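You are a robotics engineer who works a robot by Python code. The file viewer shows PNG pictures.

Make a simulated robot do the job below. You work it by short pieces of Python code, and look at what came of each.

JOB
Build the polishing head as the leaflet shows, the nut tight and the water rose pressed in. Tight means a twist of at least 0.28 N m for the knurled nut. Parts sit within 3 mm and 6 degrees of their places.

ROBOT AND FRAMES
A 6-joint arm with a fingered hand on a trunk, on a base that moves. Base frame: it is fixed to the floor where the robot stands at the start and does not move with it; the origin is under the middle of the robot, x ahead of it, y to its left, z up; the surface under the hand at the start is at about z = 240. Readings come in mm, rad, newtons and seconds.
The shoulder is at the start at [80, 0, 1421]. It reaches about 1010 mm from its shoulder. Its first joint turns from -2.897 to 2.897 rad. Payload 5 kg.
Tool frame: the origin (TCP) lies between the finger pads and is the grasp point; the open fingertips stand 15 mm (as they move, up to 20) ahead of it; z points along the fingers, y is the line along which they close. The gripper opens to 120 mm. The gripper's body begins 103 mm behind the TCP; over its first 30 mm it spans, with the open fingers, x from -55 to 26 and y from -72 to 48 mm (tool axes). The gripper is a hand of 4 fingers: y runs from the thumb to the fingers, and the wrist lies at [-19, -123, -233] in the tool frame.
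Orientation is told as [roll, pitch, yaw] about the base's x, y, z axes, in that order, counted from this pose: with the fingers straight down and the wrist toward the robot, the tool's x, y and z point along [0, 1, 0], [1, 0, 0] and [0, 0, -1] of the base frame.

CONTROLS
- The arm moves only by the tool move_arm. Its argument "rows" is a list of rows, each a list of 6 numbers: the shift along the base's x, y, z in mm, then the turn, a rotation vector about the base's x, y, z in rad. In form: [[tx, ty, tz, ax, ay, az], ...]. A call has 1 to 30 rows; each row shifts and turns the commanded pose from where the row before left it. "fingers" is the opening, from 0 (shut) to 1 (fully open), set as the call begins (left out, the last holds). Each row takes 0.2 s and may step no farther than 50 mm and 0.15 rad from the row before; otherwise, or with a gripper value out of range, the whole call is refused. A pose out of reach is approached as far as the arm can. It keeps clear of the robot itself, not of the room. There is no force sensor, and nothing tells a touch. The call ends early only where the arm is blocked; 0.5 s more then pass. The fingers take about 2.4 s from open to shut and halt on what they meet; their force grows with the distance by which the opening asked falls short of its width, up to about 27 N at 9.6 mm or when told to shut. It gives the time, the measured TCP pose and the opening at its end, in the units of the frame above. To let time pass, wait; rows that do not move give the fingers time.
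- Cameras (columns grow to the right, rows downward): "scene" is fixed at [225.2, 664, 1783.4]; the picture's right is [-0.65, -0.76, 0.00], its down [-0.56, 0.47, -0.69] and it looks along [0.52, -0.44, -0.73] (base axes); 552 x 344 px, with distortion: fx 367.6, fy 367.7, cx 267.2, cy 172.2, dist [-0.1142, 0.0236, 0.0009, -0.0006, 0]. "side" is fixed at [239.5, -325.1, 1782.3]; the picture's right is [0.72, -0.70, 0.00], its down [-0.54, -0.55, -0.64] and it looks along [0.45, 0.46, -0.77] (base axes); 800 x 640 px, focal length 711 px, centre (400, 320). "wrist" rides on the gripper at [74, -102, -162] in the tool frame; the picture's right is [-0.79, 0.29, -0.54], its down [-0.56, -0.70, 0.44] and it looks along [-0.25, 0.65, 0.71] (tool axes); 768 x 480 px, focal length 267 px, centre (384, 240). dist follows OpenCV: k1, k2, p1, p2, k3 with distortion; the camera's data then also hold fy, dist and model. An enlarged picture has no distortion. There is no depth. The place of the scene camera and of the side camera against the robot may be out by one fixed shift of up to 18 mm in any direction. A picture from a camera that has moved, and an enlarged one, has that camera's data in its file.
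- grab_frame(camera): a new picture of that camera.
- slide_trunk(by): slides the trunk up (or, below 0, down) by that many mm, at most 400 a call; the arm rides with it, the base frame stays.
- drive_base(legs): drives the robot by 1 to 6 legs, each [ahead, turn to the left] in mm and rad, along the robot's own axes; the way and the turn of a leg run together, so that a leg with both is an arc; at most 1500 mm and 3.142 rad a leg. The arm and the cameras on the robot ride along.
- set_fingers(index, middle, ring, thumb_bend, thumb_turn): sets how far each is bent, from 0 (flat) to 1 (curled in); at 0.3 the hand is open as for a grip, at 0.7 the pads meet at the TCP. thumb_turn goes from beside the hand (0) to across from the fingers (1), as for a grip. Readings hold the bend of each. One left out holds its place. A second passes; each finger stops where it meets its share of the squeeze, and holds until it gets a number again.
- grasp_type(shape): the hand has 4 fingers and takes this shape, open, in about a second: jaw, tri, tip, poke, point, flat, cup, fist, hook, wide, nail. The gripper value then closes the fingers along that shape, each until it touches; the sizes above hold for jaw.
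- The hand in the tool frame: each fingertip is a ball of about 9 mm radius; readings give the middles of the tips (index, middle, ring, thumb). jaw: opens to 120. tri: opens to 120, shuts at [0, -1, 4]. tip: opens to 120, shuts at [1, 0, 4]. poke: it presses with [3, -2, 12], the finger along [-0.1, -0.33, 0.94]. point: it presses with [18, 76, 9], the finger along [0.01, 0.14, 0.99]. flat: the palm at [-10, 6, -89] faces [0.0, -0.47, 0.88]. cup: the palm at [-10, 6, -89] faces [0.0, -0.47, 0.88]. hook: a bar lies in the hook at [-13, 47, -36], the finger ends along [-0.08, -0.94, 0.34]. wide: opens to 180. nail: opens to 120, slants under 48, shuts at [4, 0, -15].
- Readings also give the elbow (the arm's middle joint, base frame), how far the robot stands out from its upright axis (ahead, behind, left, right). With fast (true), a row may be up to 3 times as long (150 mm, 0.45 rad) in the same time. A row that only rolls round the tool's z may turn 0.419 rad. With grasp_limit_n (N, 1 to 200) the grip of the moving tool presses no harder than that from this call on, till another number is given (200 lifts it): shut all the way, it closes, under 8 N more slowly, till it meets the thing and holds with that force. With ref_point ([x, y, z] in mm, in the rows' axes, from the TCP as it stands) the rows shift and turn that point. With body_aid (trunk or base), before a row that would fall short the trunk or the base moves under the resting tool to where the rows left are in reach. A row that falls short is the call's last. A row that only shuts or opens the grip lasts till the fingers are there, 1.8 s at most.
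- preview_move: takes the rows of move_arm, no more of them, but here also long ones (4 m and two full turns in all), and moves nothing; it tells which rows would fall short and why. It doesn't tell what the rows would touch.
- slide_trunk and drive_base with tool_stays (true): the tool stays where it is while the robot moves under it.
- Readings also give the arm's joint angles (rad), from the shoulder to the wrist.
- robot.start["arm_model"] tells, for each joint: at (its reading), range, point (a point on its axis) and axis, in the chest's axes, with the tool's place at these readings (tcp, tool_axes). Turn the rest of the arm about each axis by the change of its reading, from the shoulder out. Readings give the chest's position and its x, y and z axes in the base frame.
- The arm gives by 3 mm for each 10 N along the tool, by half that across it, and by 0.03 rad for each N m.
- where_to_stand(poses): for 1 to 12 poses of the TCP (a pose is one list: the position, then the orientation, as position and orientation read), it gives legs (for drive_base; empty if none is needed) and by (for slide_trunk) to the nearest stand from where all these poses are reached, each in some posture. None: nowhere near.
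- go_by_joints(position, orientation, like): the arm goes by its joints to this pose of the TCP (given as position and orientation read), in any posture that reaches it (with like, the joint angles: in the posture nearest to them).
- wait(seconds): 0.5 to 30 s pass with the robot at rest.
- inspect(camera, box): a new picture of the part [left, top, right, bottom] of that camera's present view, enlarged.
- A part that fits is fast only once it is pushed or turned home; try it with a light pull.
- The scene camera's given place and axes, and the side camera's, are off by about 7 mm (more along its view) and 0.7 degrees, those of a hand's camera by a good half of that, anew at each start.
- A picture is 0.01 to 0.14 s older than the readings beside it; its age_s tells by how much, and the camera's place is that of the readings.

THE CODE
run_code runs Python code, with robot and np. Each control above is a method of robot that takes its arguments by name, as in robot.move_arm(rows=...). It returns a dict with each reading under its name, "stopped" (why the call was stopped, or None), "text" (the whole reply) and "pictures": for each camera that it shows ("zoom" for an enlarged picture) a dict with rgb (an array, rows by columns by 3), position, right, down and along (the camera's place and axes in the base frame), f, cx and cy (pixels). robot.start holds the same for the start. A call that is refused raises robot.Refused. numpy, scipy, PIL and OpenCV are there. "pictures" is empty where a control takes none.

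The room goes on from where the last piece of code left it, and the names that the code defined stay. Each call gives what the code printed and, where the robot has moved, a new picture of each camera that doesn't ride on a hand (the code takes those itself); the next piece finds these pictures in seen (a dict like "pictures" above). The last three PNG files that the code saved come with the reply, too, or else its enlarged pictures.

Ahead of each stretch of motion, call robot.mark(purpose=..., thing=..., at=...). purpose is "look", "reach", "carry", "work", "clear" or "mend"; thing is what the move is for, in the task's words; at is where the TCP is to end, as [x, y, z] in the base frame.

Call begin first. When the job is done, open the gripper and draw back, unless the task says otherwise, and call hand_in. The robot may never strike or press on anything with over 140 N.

Request:
begin()

```text
The code runs in /workdir/runs/start0.
time: 0.0
position: [612.9, -370.1, 1148.2]
orientation: [0.0, -0.001, 0.0]
finger_gap: 119.6
shape: jaw
bend: [0.3, 0.3, 0.3, 0.3, 0.97]
fingertips: [[8.1, 68.6, 4.1], [-14.6, 69.0, 4.4], [-36.3, 69.0, -0.3], [-0.1, -68.4, 2.2]]
joint angles: [0.761, 0.764, 0.0, 1.651, 0.45, -1.883, -0.503]
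elbow: [303.6, -209.0, 1152.3]
trunk travel left (down, up): [-700.0, 140.0]
robot x, y, heading: [-1.0, -0.9, 0.001]
stands out: [704.0, 296.0, 338.0, 442.0]
chest position: [-0.1, -1.0, 1421.1]
chest axes: [[1.0, 0.0, -0.0001], [0.0, 1.0, 0.0001], [0.0001, -0.0001, 1.0]]
at 0 s; pictures: scene, side
```

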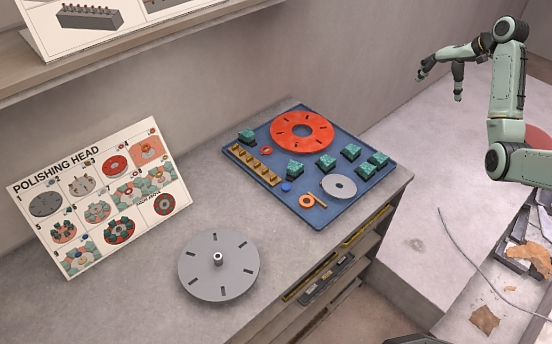

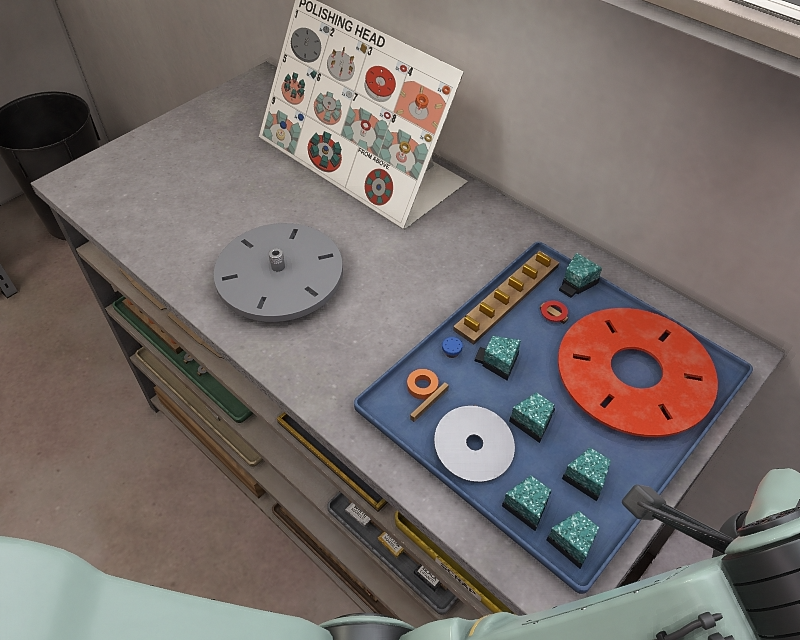

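```python
from PIL import Image
import json
def save(p,name):
    Image.fromarray(p['rgb']).save(name)
print(robot.start.keys())
print(robot.start['arm_model'])
r=robot.inspect(camera='scene',box=[0,110,200,285]); save(r['pictures']['zoom'],'a.png'); print(r['text'], r['pictures']['zoom']['rgb'].shape)
r=robot.inspect(camera='side',box=[250,0,480,230]); save(r['pictures']['zoom'],'b.png')
r=robot.inspect(camera='side',box=[350,230,760,600]); save(r['pictures']['zoom'],'c.png')
```

```text
dict_keys(['stopped', 'text', 'time', 'position', 'orientation', 'finger_gap', 'shape', 'bend', 'fingertips', 'joint angles', 'elbow', 'trunk travel left (down, up)', 'robot x, y, heading', 'stands out', 'chest position', 'chest axes', 'pictures', 'arm_model'])
{'at': [0.76009, 0.76376, 0.0, 1.65073, 0.45047, -1.88251, -0.50231], 'range': [[-2.86234, 2.86234], [-1.15192, 2.16421], [0.0, 0.0], [0.03491, 2.56563], [-2.86234, 2.86234], [-2.00713, 2.00713], [-3.00197, 3.00197]], 'point': [[79.9, 0.2, 105.1], [79.9, 0.2, 0.1], [141.1, -58.0, -88.1], [304.2, -213.1, -267.2], [377.6, -282.8, -211.6], [488.9, -388.7, -39.0], [531.0, -388.7, -94.9]], 'axis': [[0.0001, -0.0001, -1.0], [-0.689, -0.7247, 0.0], [0.0, 0.0, 0.0], [-0.689, -0.7247, 0.0], [0.4817, -0.458, 0.7471], [-0.3845, -0.8766, -0.2894], [0.6018, -0.0003, -0.7987]], 'slides': [False, False, False, False, False, False, False], 'tcp': [611.8, -369.3, -272.0], 'tool_axes': [[-0.0001, 1.0, -0.0004], [1.0, 0.0001, -0.0001], [-0.0001, -0.0004, -1.0]]}
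1.85 times; it has an f, cx and cy of its own (347, 552, 3)
at 0 s; pictures: a.png, b.png, c.png
```

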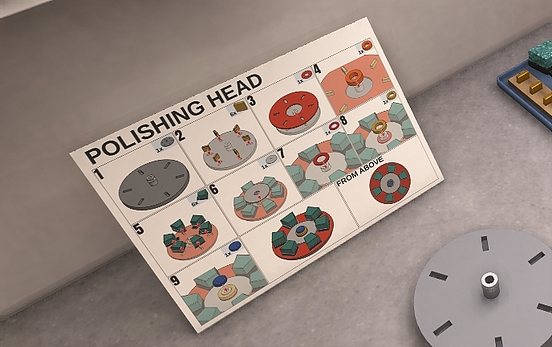

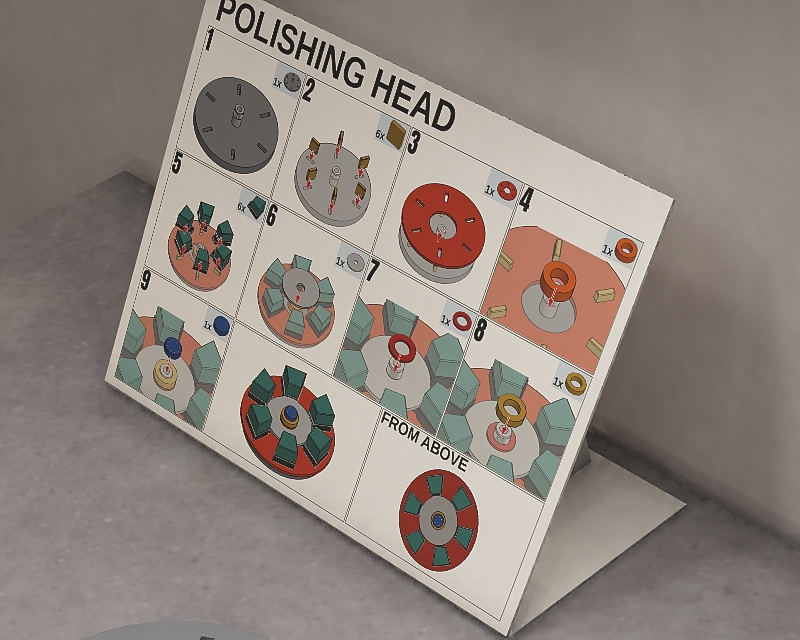

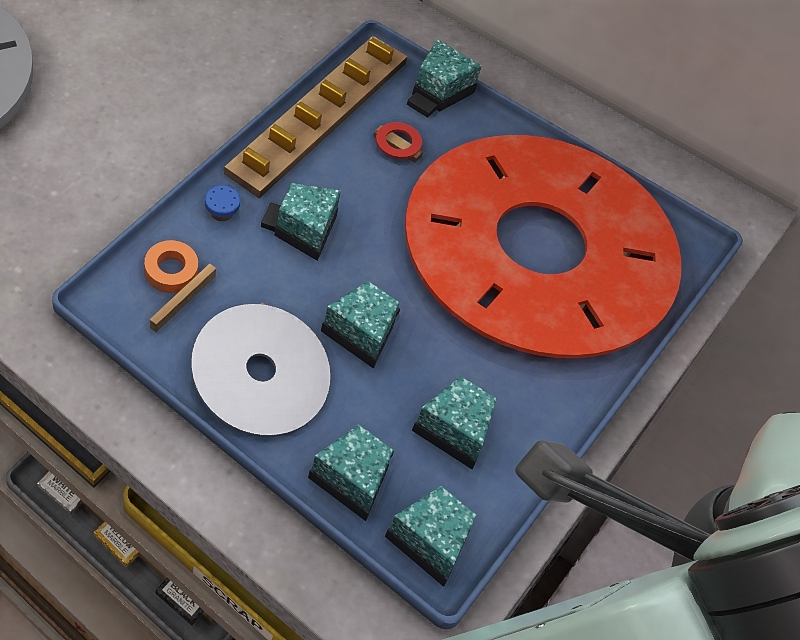

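```python
r=robot.inspect(camera='side',box=[275,10,375,90]); save(r['pictures']['zoom'],'a.png');print(r['text'])
r=robot.inspect(camera='side',box=[350,50,460,138]); save(r['pictures']['zoom'],'b.png')
r=robot.inspect(camera='side',box=[260,65,360,145]); save(r['pictures']['zoom'],'c.png')
```

```text
8.00 times; it has an f, cx and cy of its own
at 0 s; pictures: a.png, b.png, c.png
```

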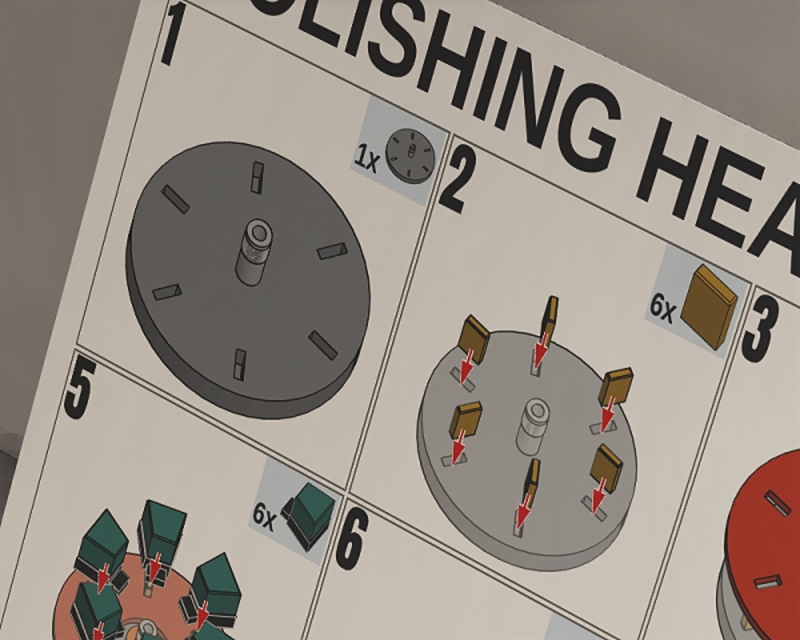

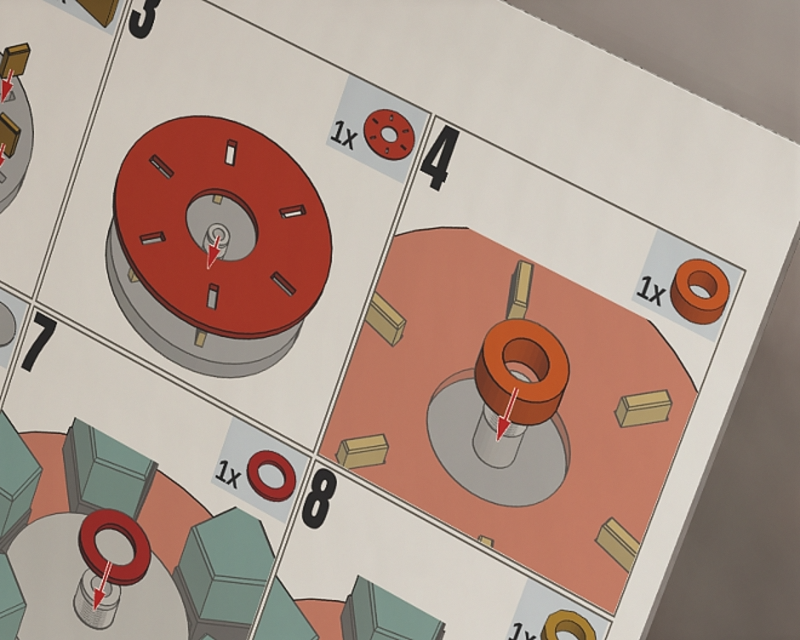

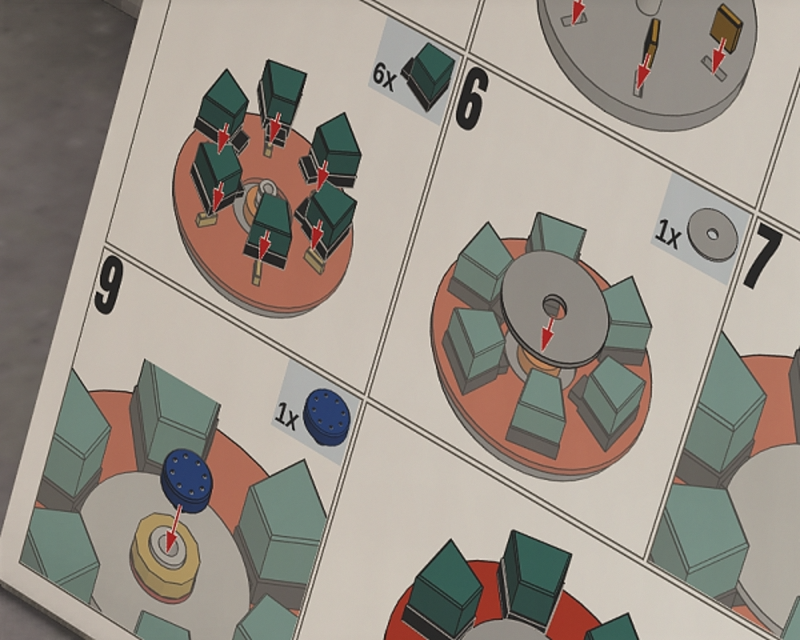

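```python
r=robot.inspect(camera='side',box=[335,100,445,188]); save(r['pictures']['zoom'],'a.png');print(r['text'])
r=robot.inspect(camera='side',box=[295,120,415,216]); save(r['pictures']['zoom'],'b.png')
r=robot.inspect(camera='side',box=[205,210,355,330]); save(r['pictures']['zoom'],'c.png')
```

```text
7.27 times; it has an f, cx and cy of its own
at 0 s; pictures: a.png, b.png, c.png
```

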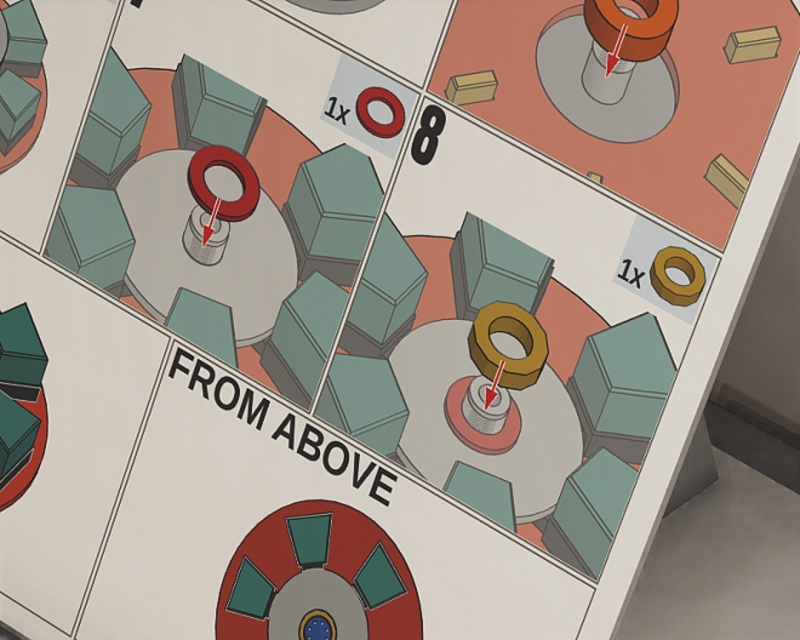

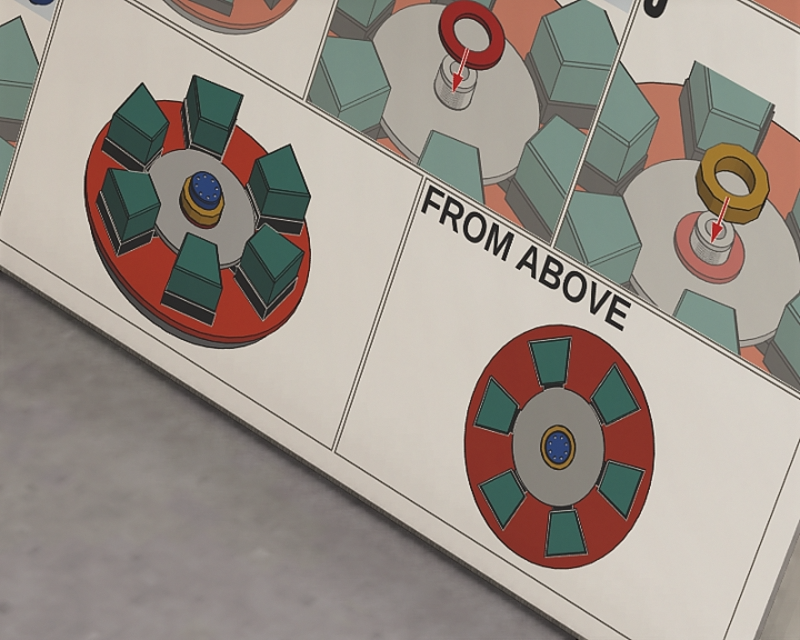

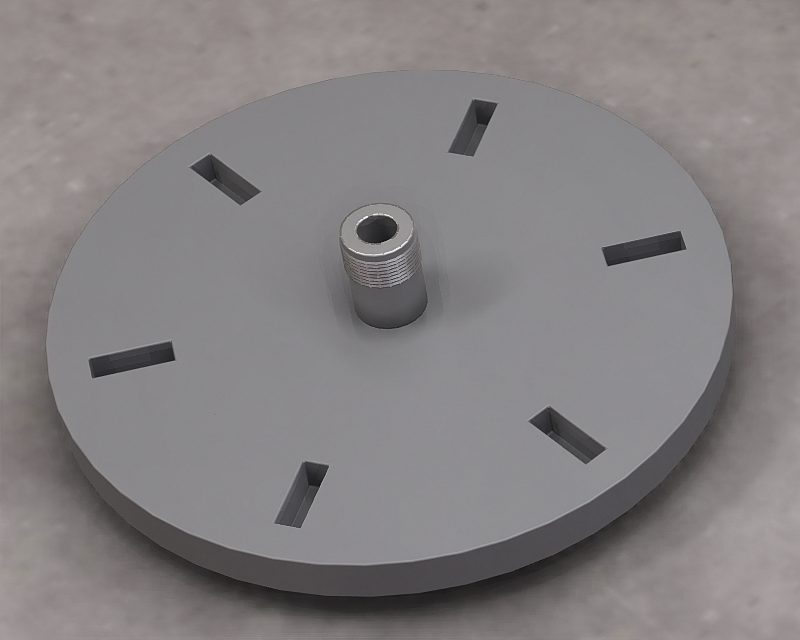

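```python
r=robot.inspect(camera='side',box=[390,320,525,428]); save(r['pictures']['zoom'],'a.png');print(r['text'])
r=robot.inspect(camera='side',box=[445,235,605,363]); save(r['pictures']['zoom'],'b.png')
r=robot.inspect(camera='scene',box=[210,95,410,235]); save(r['pictures']['zoom'],'c.png')
```

```text
5.93 times; it has an f, cx and cy of its own
at 0 s; pictures: a.png, b.png, c.png
```

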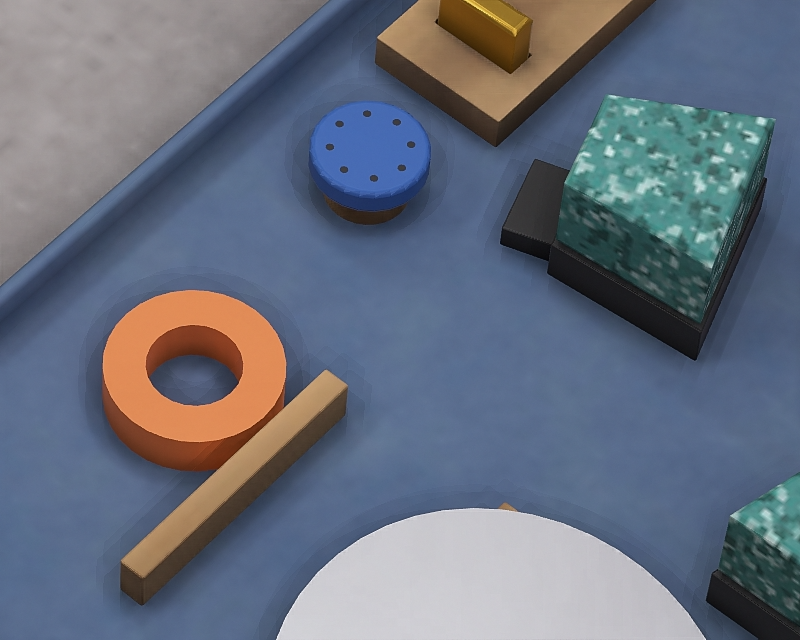

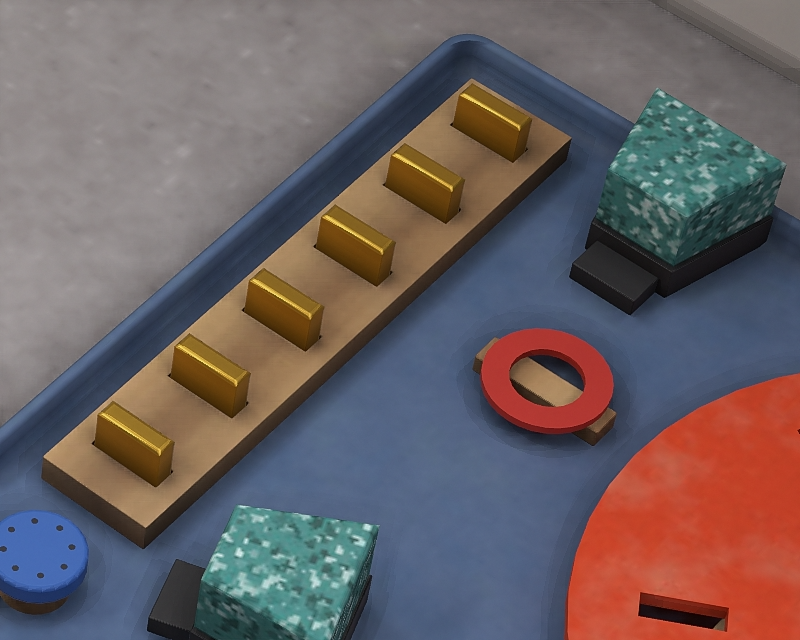

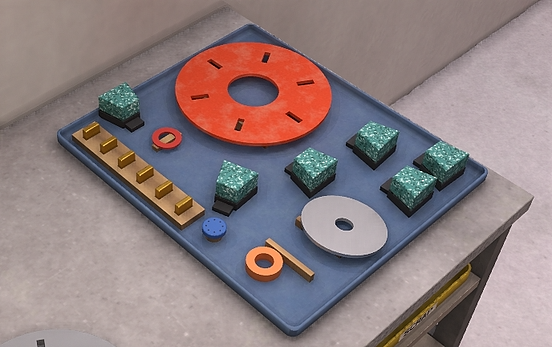

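```python
r=robot.inspect(camera='scene',box=[290,160,380,216]); save(r['pictures']['zoom'],'a.png');print(r['text'])
r=robot.inspect(camera='side',box=[410,385,545,493]); save(r['pictures']['zoom'],'b.png')
r=robot.inspect(camera='side',box=[260,400,560,640]); save(r['pictures']['zoom'],'c.png')
```

```text
6.04 times; it has an f, cx and cy of its own
at 0 s; pictures: a.png, b.png, c.png
```

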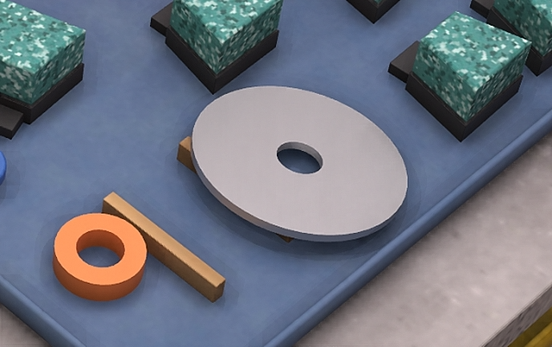

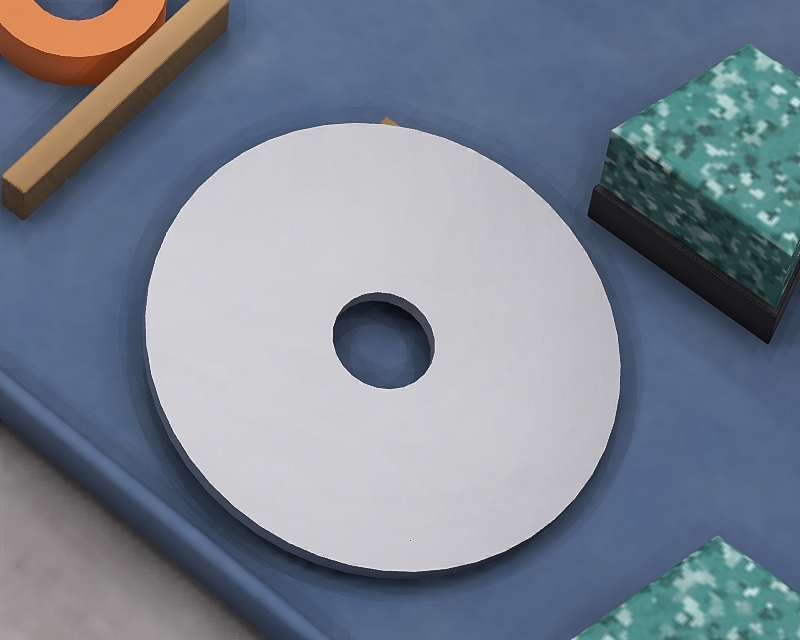

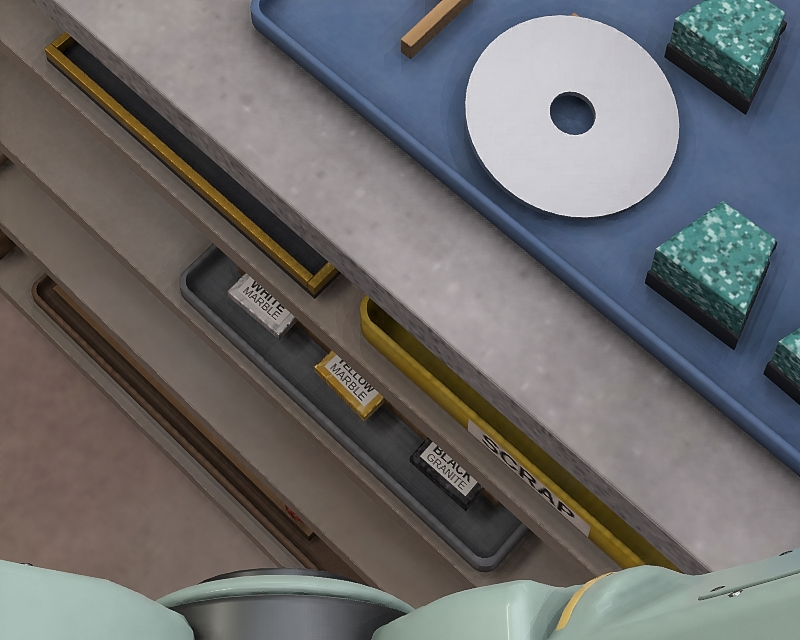

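```python
r=robot.inspect(camera='side',box=[550,295,730,439]); save(r['pictures']['zoom'],'a.png');print(r['text'])
r=robot.inspect(camera='scene',box=[255,100,347,158]); save(r['pictures']['zoom'],'b.png')
r=robot.inspect(camera='scene',box=[160,215,300,310]); save(r['pictures']['zoom'],'c.png')
```

```text
4.44 times; it has an f, cx and cy of its own
at 0 s; pictures: a.png, b.png, c.png
```

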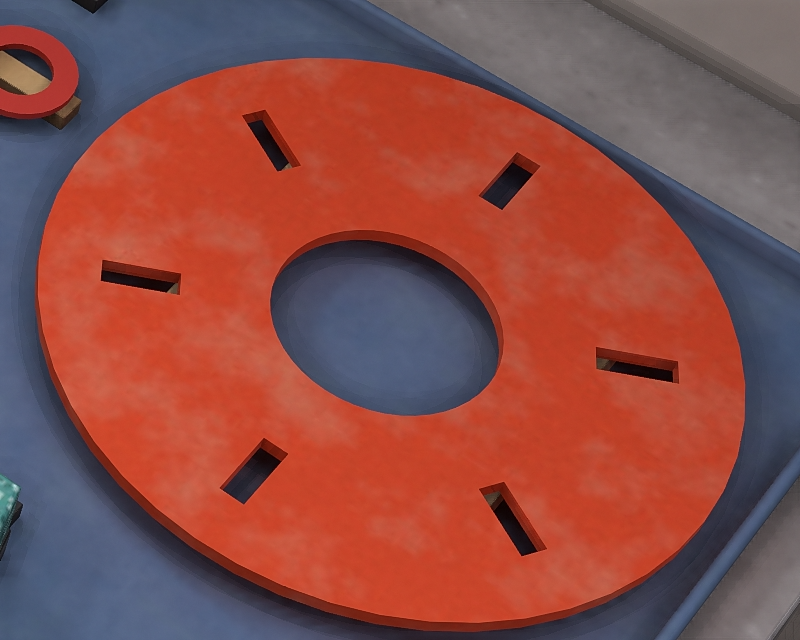

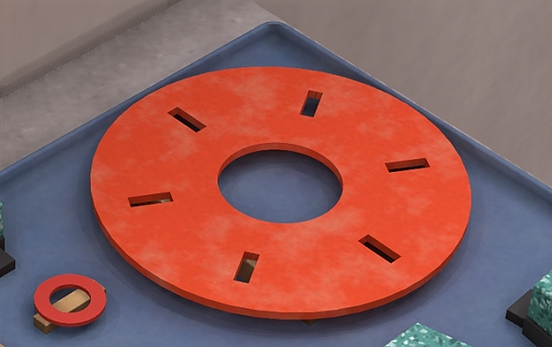

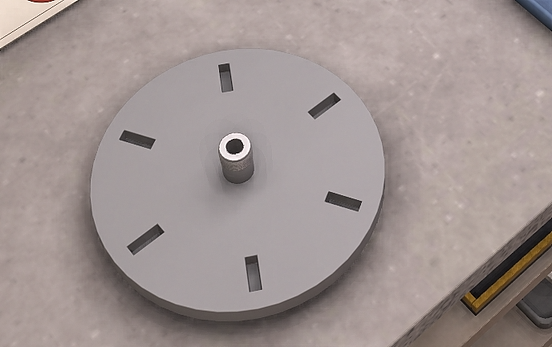

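```python
r=robot.grab_frame(camera='wrist'); save(r['pictures']['wrist'],'a.png');print(r['text']); print({k:v for k,v in r['pictures']['wrist'].items() if k!='rgb'})
r=robot.inspect(camera='side',box=[0,40,400,360]); save(r['pictures']['zoom'],'b.png')
r=robot.inspect(camera='scene',box=[330,100,552,344]); save(r['pictures']['zoom'],'c.png')
for c in ['scene','side']: print({k:v for k,v in robot.start['pictures'][c].items() if k!='rgb'})
```

```text
taken
{'position': array([ 510.3, -295.7, 1309.5]), 'right': array([ 0.2885, -0.7886,  0.5429]), 'down': array([-0.7003, -0.5605, -0.442 ]), 'along': array([ 0.653 , -0.2527, -0.714 ]), 'f': 267.2, 'cx': 384.0, 'cy': 240.0, 'age_s': 0.028}
{'position': array([ 225.2,  664. , 1783.4]), 'right': array([-0.6452, -0.764 ,  0.    ]), 'down': array([-0.5559,  0.4695, -0.686 ]), 'along': array([ 0.5241, -0.4426, -0.7276]), 'f': 367.6, 'cx': 267.2, 'cy': 172.2, 'fy': 367.7, 'dist': array([-0.1142,  0.0236,  0.0009, -0.0006,  0.    ]), 'model': 'radial', 'age_s': 0.04}
{'position': array([ 239.5, -325.1, 1782.3]), 'right': array([ 0.7167, -0.6974,  0.    ]), 'down': array([-0.5368, -0.5517, -0.6383]), 'along': array([ 0.4451,  0.4575, -0.7698]), 'f': 710.6, 'cx': 400.0, 'cy': 320.0, 'age_s': 0.048}
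at 0 s; pictures: a.png, b.png, c.png
```

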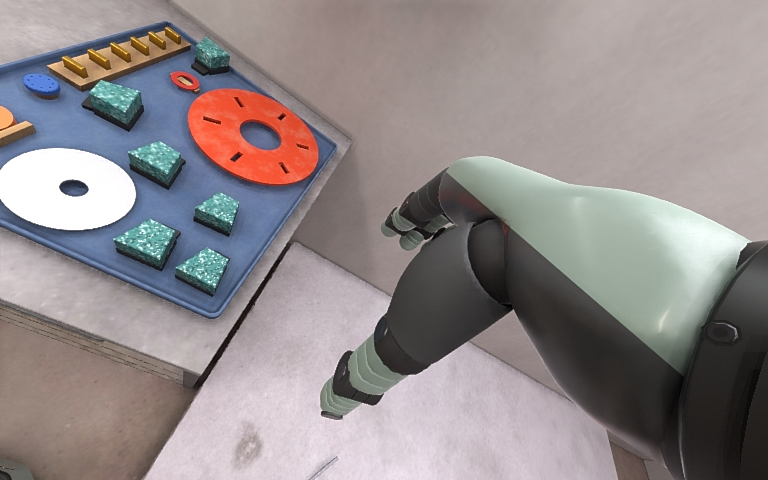

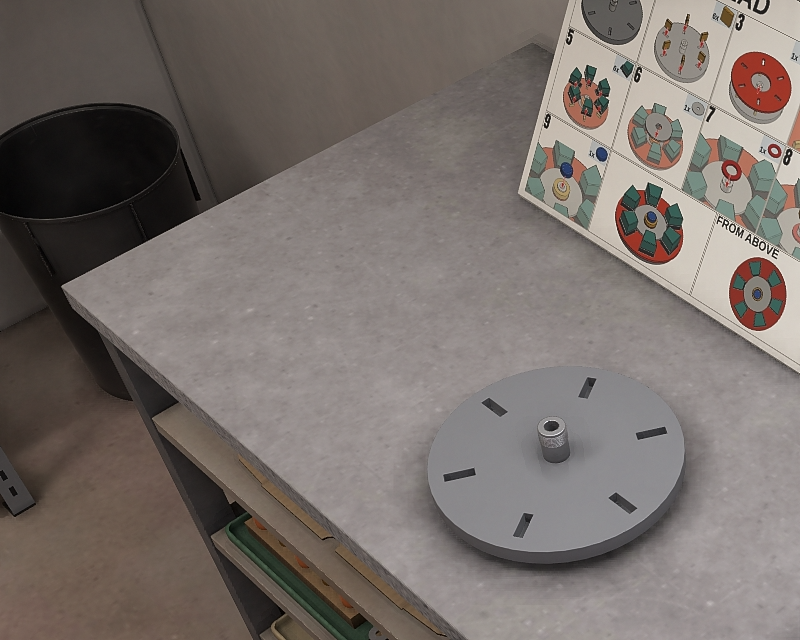

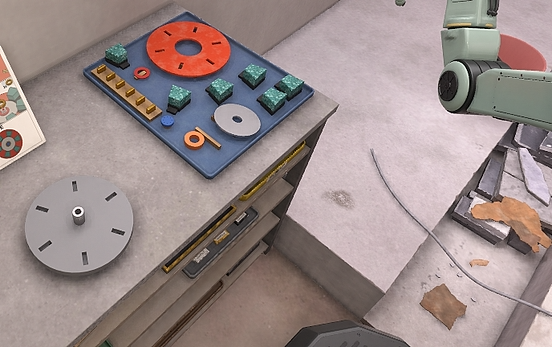

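```python
r=robot.inspect(camera='wrist',box=[0,100,224,240]); save(r['pictures']['zoom'],'a.png');print(r['text'])
r=robot.inspect(camera='wrist',box=[150,20,360,190]); save(r['pictures']['zoom'],'b.png')
r=robot.inspect(camera='wrist',box=[80,180,290,320]); save(r['pictures']['zoom'],'c.png')
```

```text
3.43 times; it has an f, cx and cy of its own
at 0 s; pictures: a.png, b.png, c.png
```

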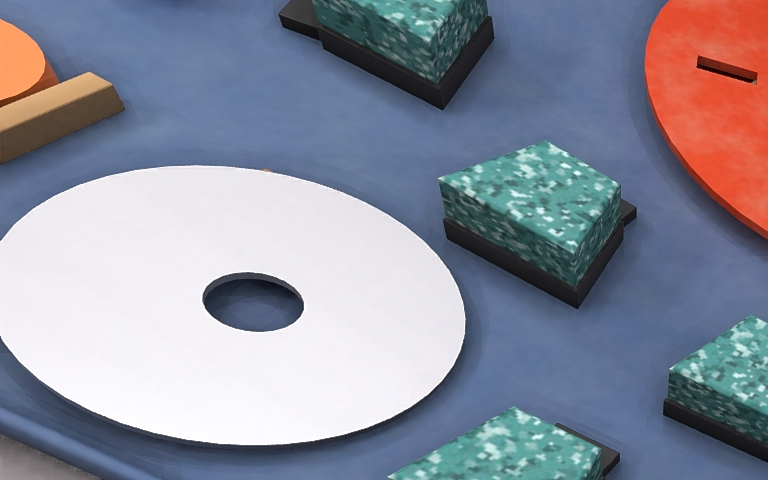

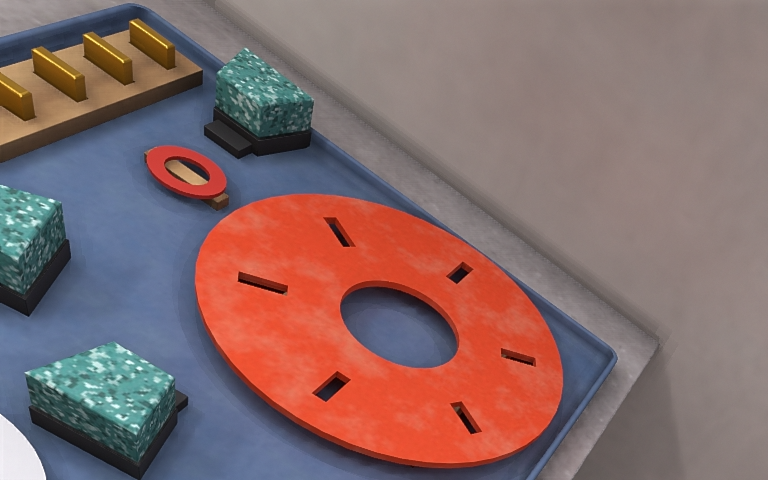

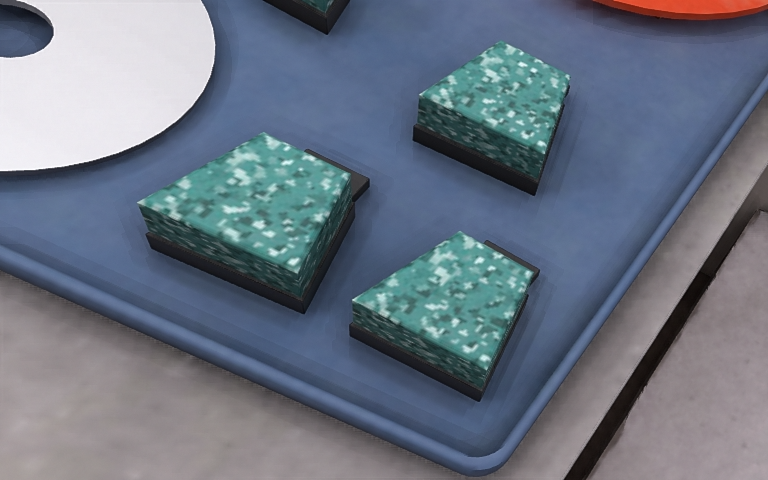

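```python
import cv2, pickle
from scipy.spatial.transform import Rotation as Rot
from scipy.optimize import least_squares
np.set_printoptions(precision=2,suppress=True,linewidth=160)
def camR(p):
    M=np.array([p['right'],p['down'],p['along']],float)
    u,s,vt=np.linalg.svd(M); return u@vt
def ray(p,uv):
    uv=np.array(uv,float)
    if 'dist' in p and p['dist'] is not None and np.any(p['dist']):
        K=np.array([[p['f'],0,p['cx']],[0,p.get('fy',p['f']),p['cy']],[0,0,1]])
        x,y=cv2.undistortPoints(uv.reshape(1,1,2),K,np.array(p['dist'],float)).ravel()
    else:
        x=(uv[0]-p['cx'])/p['f']; y=(uv[1]-p['cy'])/p.get('fy',p['f'])
    d=camR(p).T@np.array([x,y,1]); return np.array(p['position'],float),d/np.linalg.norm(d)
def onz(p,uv,z):
    o,d=ray(p,uv); return o+d*(z-o[2])/d[2]
def tri(*obs):
    A=np.zeros((3,3));b=np.zeros(3);rs=[]
    for p,uv in obs:
        o,d=ray(p,uv);P=np.eye(3)-np.outer(d,d);A+=P;b+=P@o;rs.append((o,P))
    X=np.linalg.solve(A,b); return X,[round(float(np.linalg.norm(P@(X-o))),1) for o,P in rs]
def zoom(cam,box,name=None):
    p=robot.inspect(camera=cam,box=[int(b) for b in box])['pictures']['zoom']
    if name: save(p,name)
    return p
Z={}
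Z['s_hub']=zoom('side',[205,210,355,330]); Z['c_hub']=zoom('scene',[160,215,300,310])
Z['s_ring']=zoom('side',[550,295,730,439]); Z['c_ring']=zoom('scene',[255,100,347,158]); Z['w_ring']=zoom('wrist',[150,20,360,190])
Z['s_disc']=zoom('side',[410,385,545,493]); Z['c_disc']=zoom('scene',[290,160,380,216]); Z['w_disc']=zoom('wrist',[0,100,224,240])
Z['s_rose']=zoom('side',[390,320,525,428]); Z['s_keys']=zoom('side',[445,235,605,363])
for k,p in Z.items(): print(k,p['rgb'].shape,{a:b for a,b in p.items() if a!='rgb'})
print('post',tri((Z['s_hub'],(377,228)),(Z['c_hub'],(234,146))))
print('ring',tri((Z['s_ring'],(387,322)),(Z['c_ring'],(280,183)),(Z['w_ring'],(400,324))))
print('ring sw',tri((Z['s_ring'],(387,322)),(Z['w_ring'],(400,324))))
print('disc',tri((Z['s_disc'],(383,340)),(Z['c_disc'],(299,158)),(Z['w_disc'],(253,302))))
print('disc sw',tri((Z['s_disc'],(383,340)),(Z['w_disc'],(253,302))))
```

```text
s_hub (640, 800, 3) {'position': array([ 239.5, -325.1, 1782.3]), 'right': array([ 0.72, -0.7 ,  0.  ]), 'down': array([-0.54, -0.55, -0.64]), 'along': array([ 0.45,  0.46, -0.77]), 'f': 3790.1, 'cx': 1040.0, 'cy': 586.7, 'age_s': 0.048}
c_hub (347, 552, 3) {'position': array([ 225.2,  664. , 1783.4]), 'right': array([-0.65, -0.76,  0.  ]), 'down': array([-0.56,  0.47, -0.69]), 'along': array([ 0.52, -0.44, -0.73]), 'f': 1296.2, 'cx': 410.7, 'cy': -151.3, 'age_s': 0.04}
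s_ring (640, 800, 3) {'position': array([ 239.5, -325.1, 1782.3]), 'right': array([ 0.72, -0.7 ,  0.  ]), 'down': array([-0.54, -0.55, -0.64]), 'along': array([ 0.45,  0.46, -0.77]), 'f': 3158.4, 'cx': -666.7, 'cy': 111.1, 'age_s': 0.048}
c_ring (347, 552, 3) {'position': array([ 225.2,  664. , 1783.4]), 'right': array([-0.65, -0.76,  0.  ]), 'down': array([-0.56,  0.47, -0.69]), 'along': array([ 0.52, -0.44, -0.73]), 'f': 2167.2, 'cx': 74.3, 'cy': 430.0, 'age_s': 0.04}
w_ring (480, 768, 3) {'position': array([ 510.3, -295.7, 1309.5]), 'right': array([ 0.29, -0.79,  0.54]), 'down': array([-0.7 , -0.56, -0.44]), 'along': array([ 0.65, -0.25, -0.71]), 'f': 754.3, 'cx': 748.2, 'cy': 621.2, 'age_s': 0.028}
s_disc (640, 800, 3) {'position': array([ 239.5, -325.1, 1782.3]), 'right': array([ 0.72, -0.7 ,  0.  ]), 'down': array([-0.54, -0.55, -0.64]), 'along': array([ 0.45,  0.46, -0.77]), 'f': 4211.2, 'cx': -59.3, 'cy': -385.2, 'age_s': 0.048}
c_disc (347, 552, 3) {'position': array([ 225.2,  664. , 1783.4]), 'right': array([-0.65, -0.76,  0.  ]), 'down': array([-0.56,  0.47, -0.69]), 'along': array([ 0.52, -0.44, -0.73]), 'f': 2219.2, 'cx': -138.1, 'cy': 76.6, 'age_s': 0.04}
w_disc (480, 768, 3) {'position': array([ 510.3, -295.7, 1309.5]), 'right': array([ 0.29, -0.79,  0.54]), 'down': array([-0.7 , -0.56, -0.44]), 'along': array([ 0.65, -0.25, -0.71]), 'f': 916.0, 'cx': 1316.6, 'cy': 480.0, 'age_s': 0.028}
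s_rose (640, 800, 3) {'position': array([ 239.5, -325.1, 1782.3]), 'right': array([ 0.72, -0.7 ,  0.  ]), 'down': array([-0.54, -0.55, -0.64]), 'along': array([ 0.45,  0.46, -0.77]), 'f': 4211.2, 'cx': 59.3, 'cy': 0.0, 'age_s': 0.048}
s_keys (640, 800, 3) {'position': array([ 239.5, -325.1, 1782.3]), 'right': array([ 0.72, -0.7 ,  0.  ]), 'down': array([-0.54, -0.55, -0.64]), 'along': array([ 0.45,  0.46, -0.77]), 'f': 3553.2, 'cx': -225.0, 'cy': 425.0, 'age_s': 0.048}
post (array([691.56, 440.37, 924.43]), [3.5, 3.5])
ring (array([ 947.27, -117.71,  887.18]), [5.3, 3.4, 8.6])
ring sw (array([ 978.14, -105.89,  850.3 ]), [5.7, 5.7])
disc (array([674.38, -28.46, 878.03]), [4.5, 3.5, 8.0])
disc sw (array([667.07, -35.03, 890.84]), [5.9, 5.9])
at 0 s; pictures: 033_zoom.png, 034_zoom.png, 035_zoom.png
```

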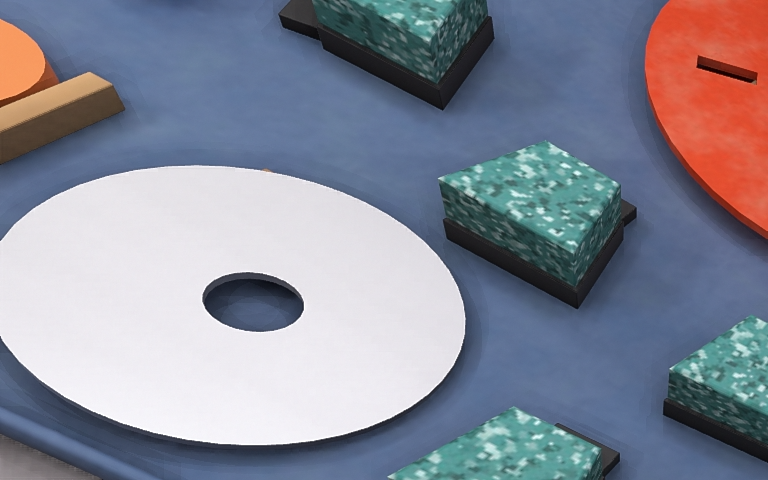

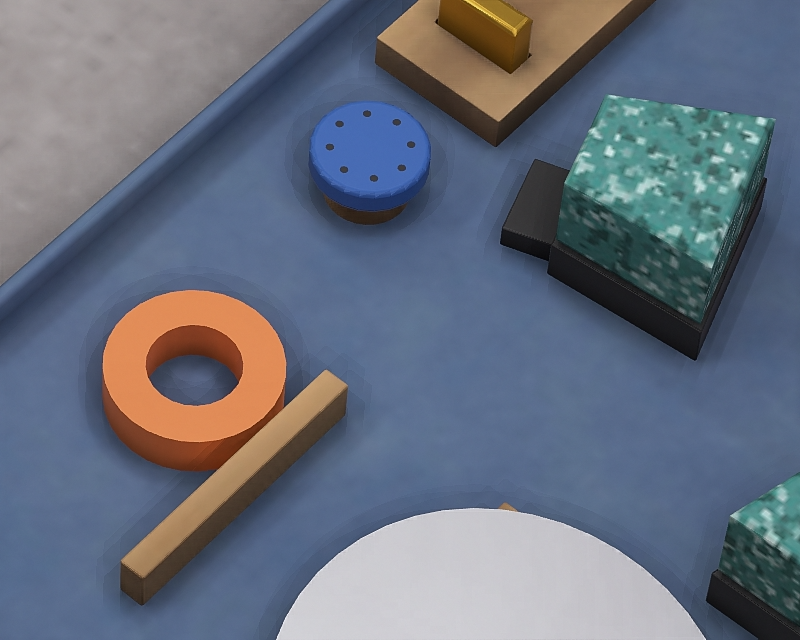

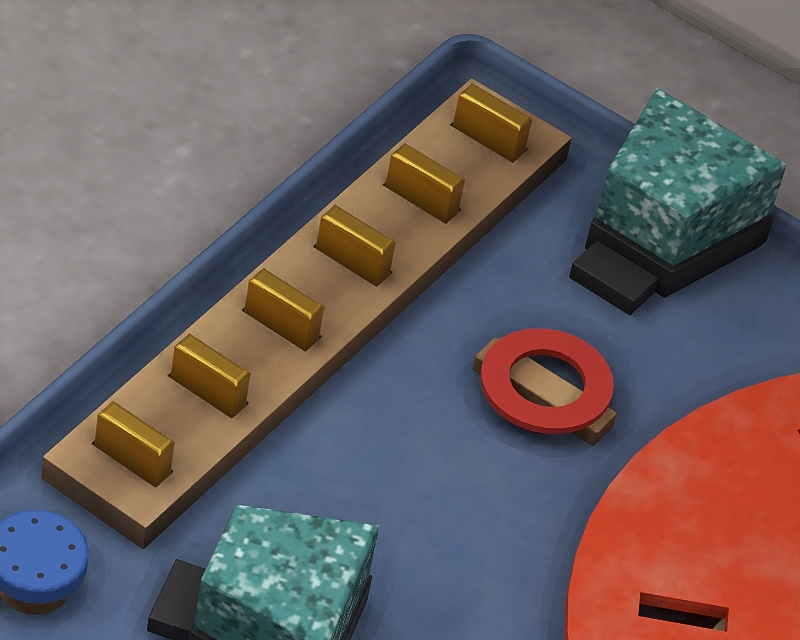

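```python
import os,time
os.makedirs('tmp',exist_ok=True)
t0=time.time()
def mosaic(cam,W,H,n):
    rows=[]
    for j in range(n):
        row=[]
        for i in range(n):
            p=zoom(cam,[W*i//n,H*j//n,W*(i+1)//n,H*(j+1)//n]); row.append(p['rgb'])
        h=min(a.shape[0] for a in row); rows.append(np.hstack([a[:h] for a in row]))
    w=min(a.shape[1] for a in rows)
    return np.vstack([a[:,:w] for a in rows])
Ms=mosaic('side',800,640,4); Mc=mosaic('scene',552,344,4)
print(Ms.shape,Mc.shape,time.time()-t0)
Image.fromarray(Ms).resize((1600,1280),Image.LANCZOS).save('a.png'); Image.fromarray(Mc).save('b.png')
Mw=mosaic('wrist',768,480,2); Image.fromarray(Mw).save('c.png')
```

```text
(2560, 3200, 3) (1388, 2208, 3) 21.99655508995056
at 0 s; pictures: a.png, c.png
```

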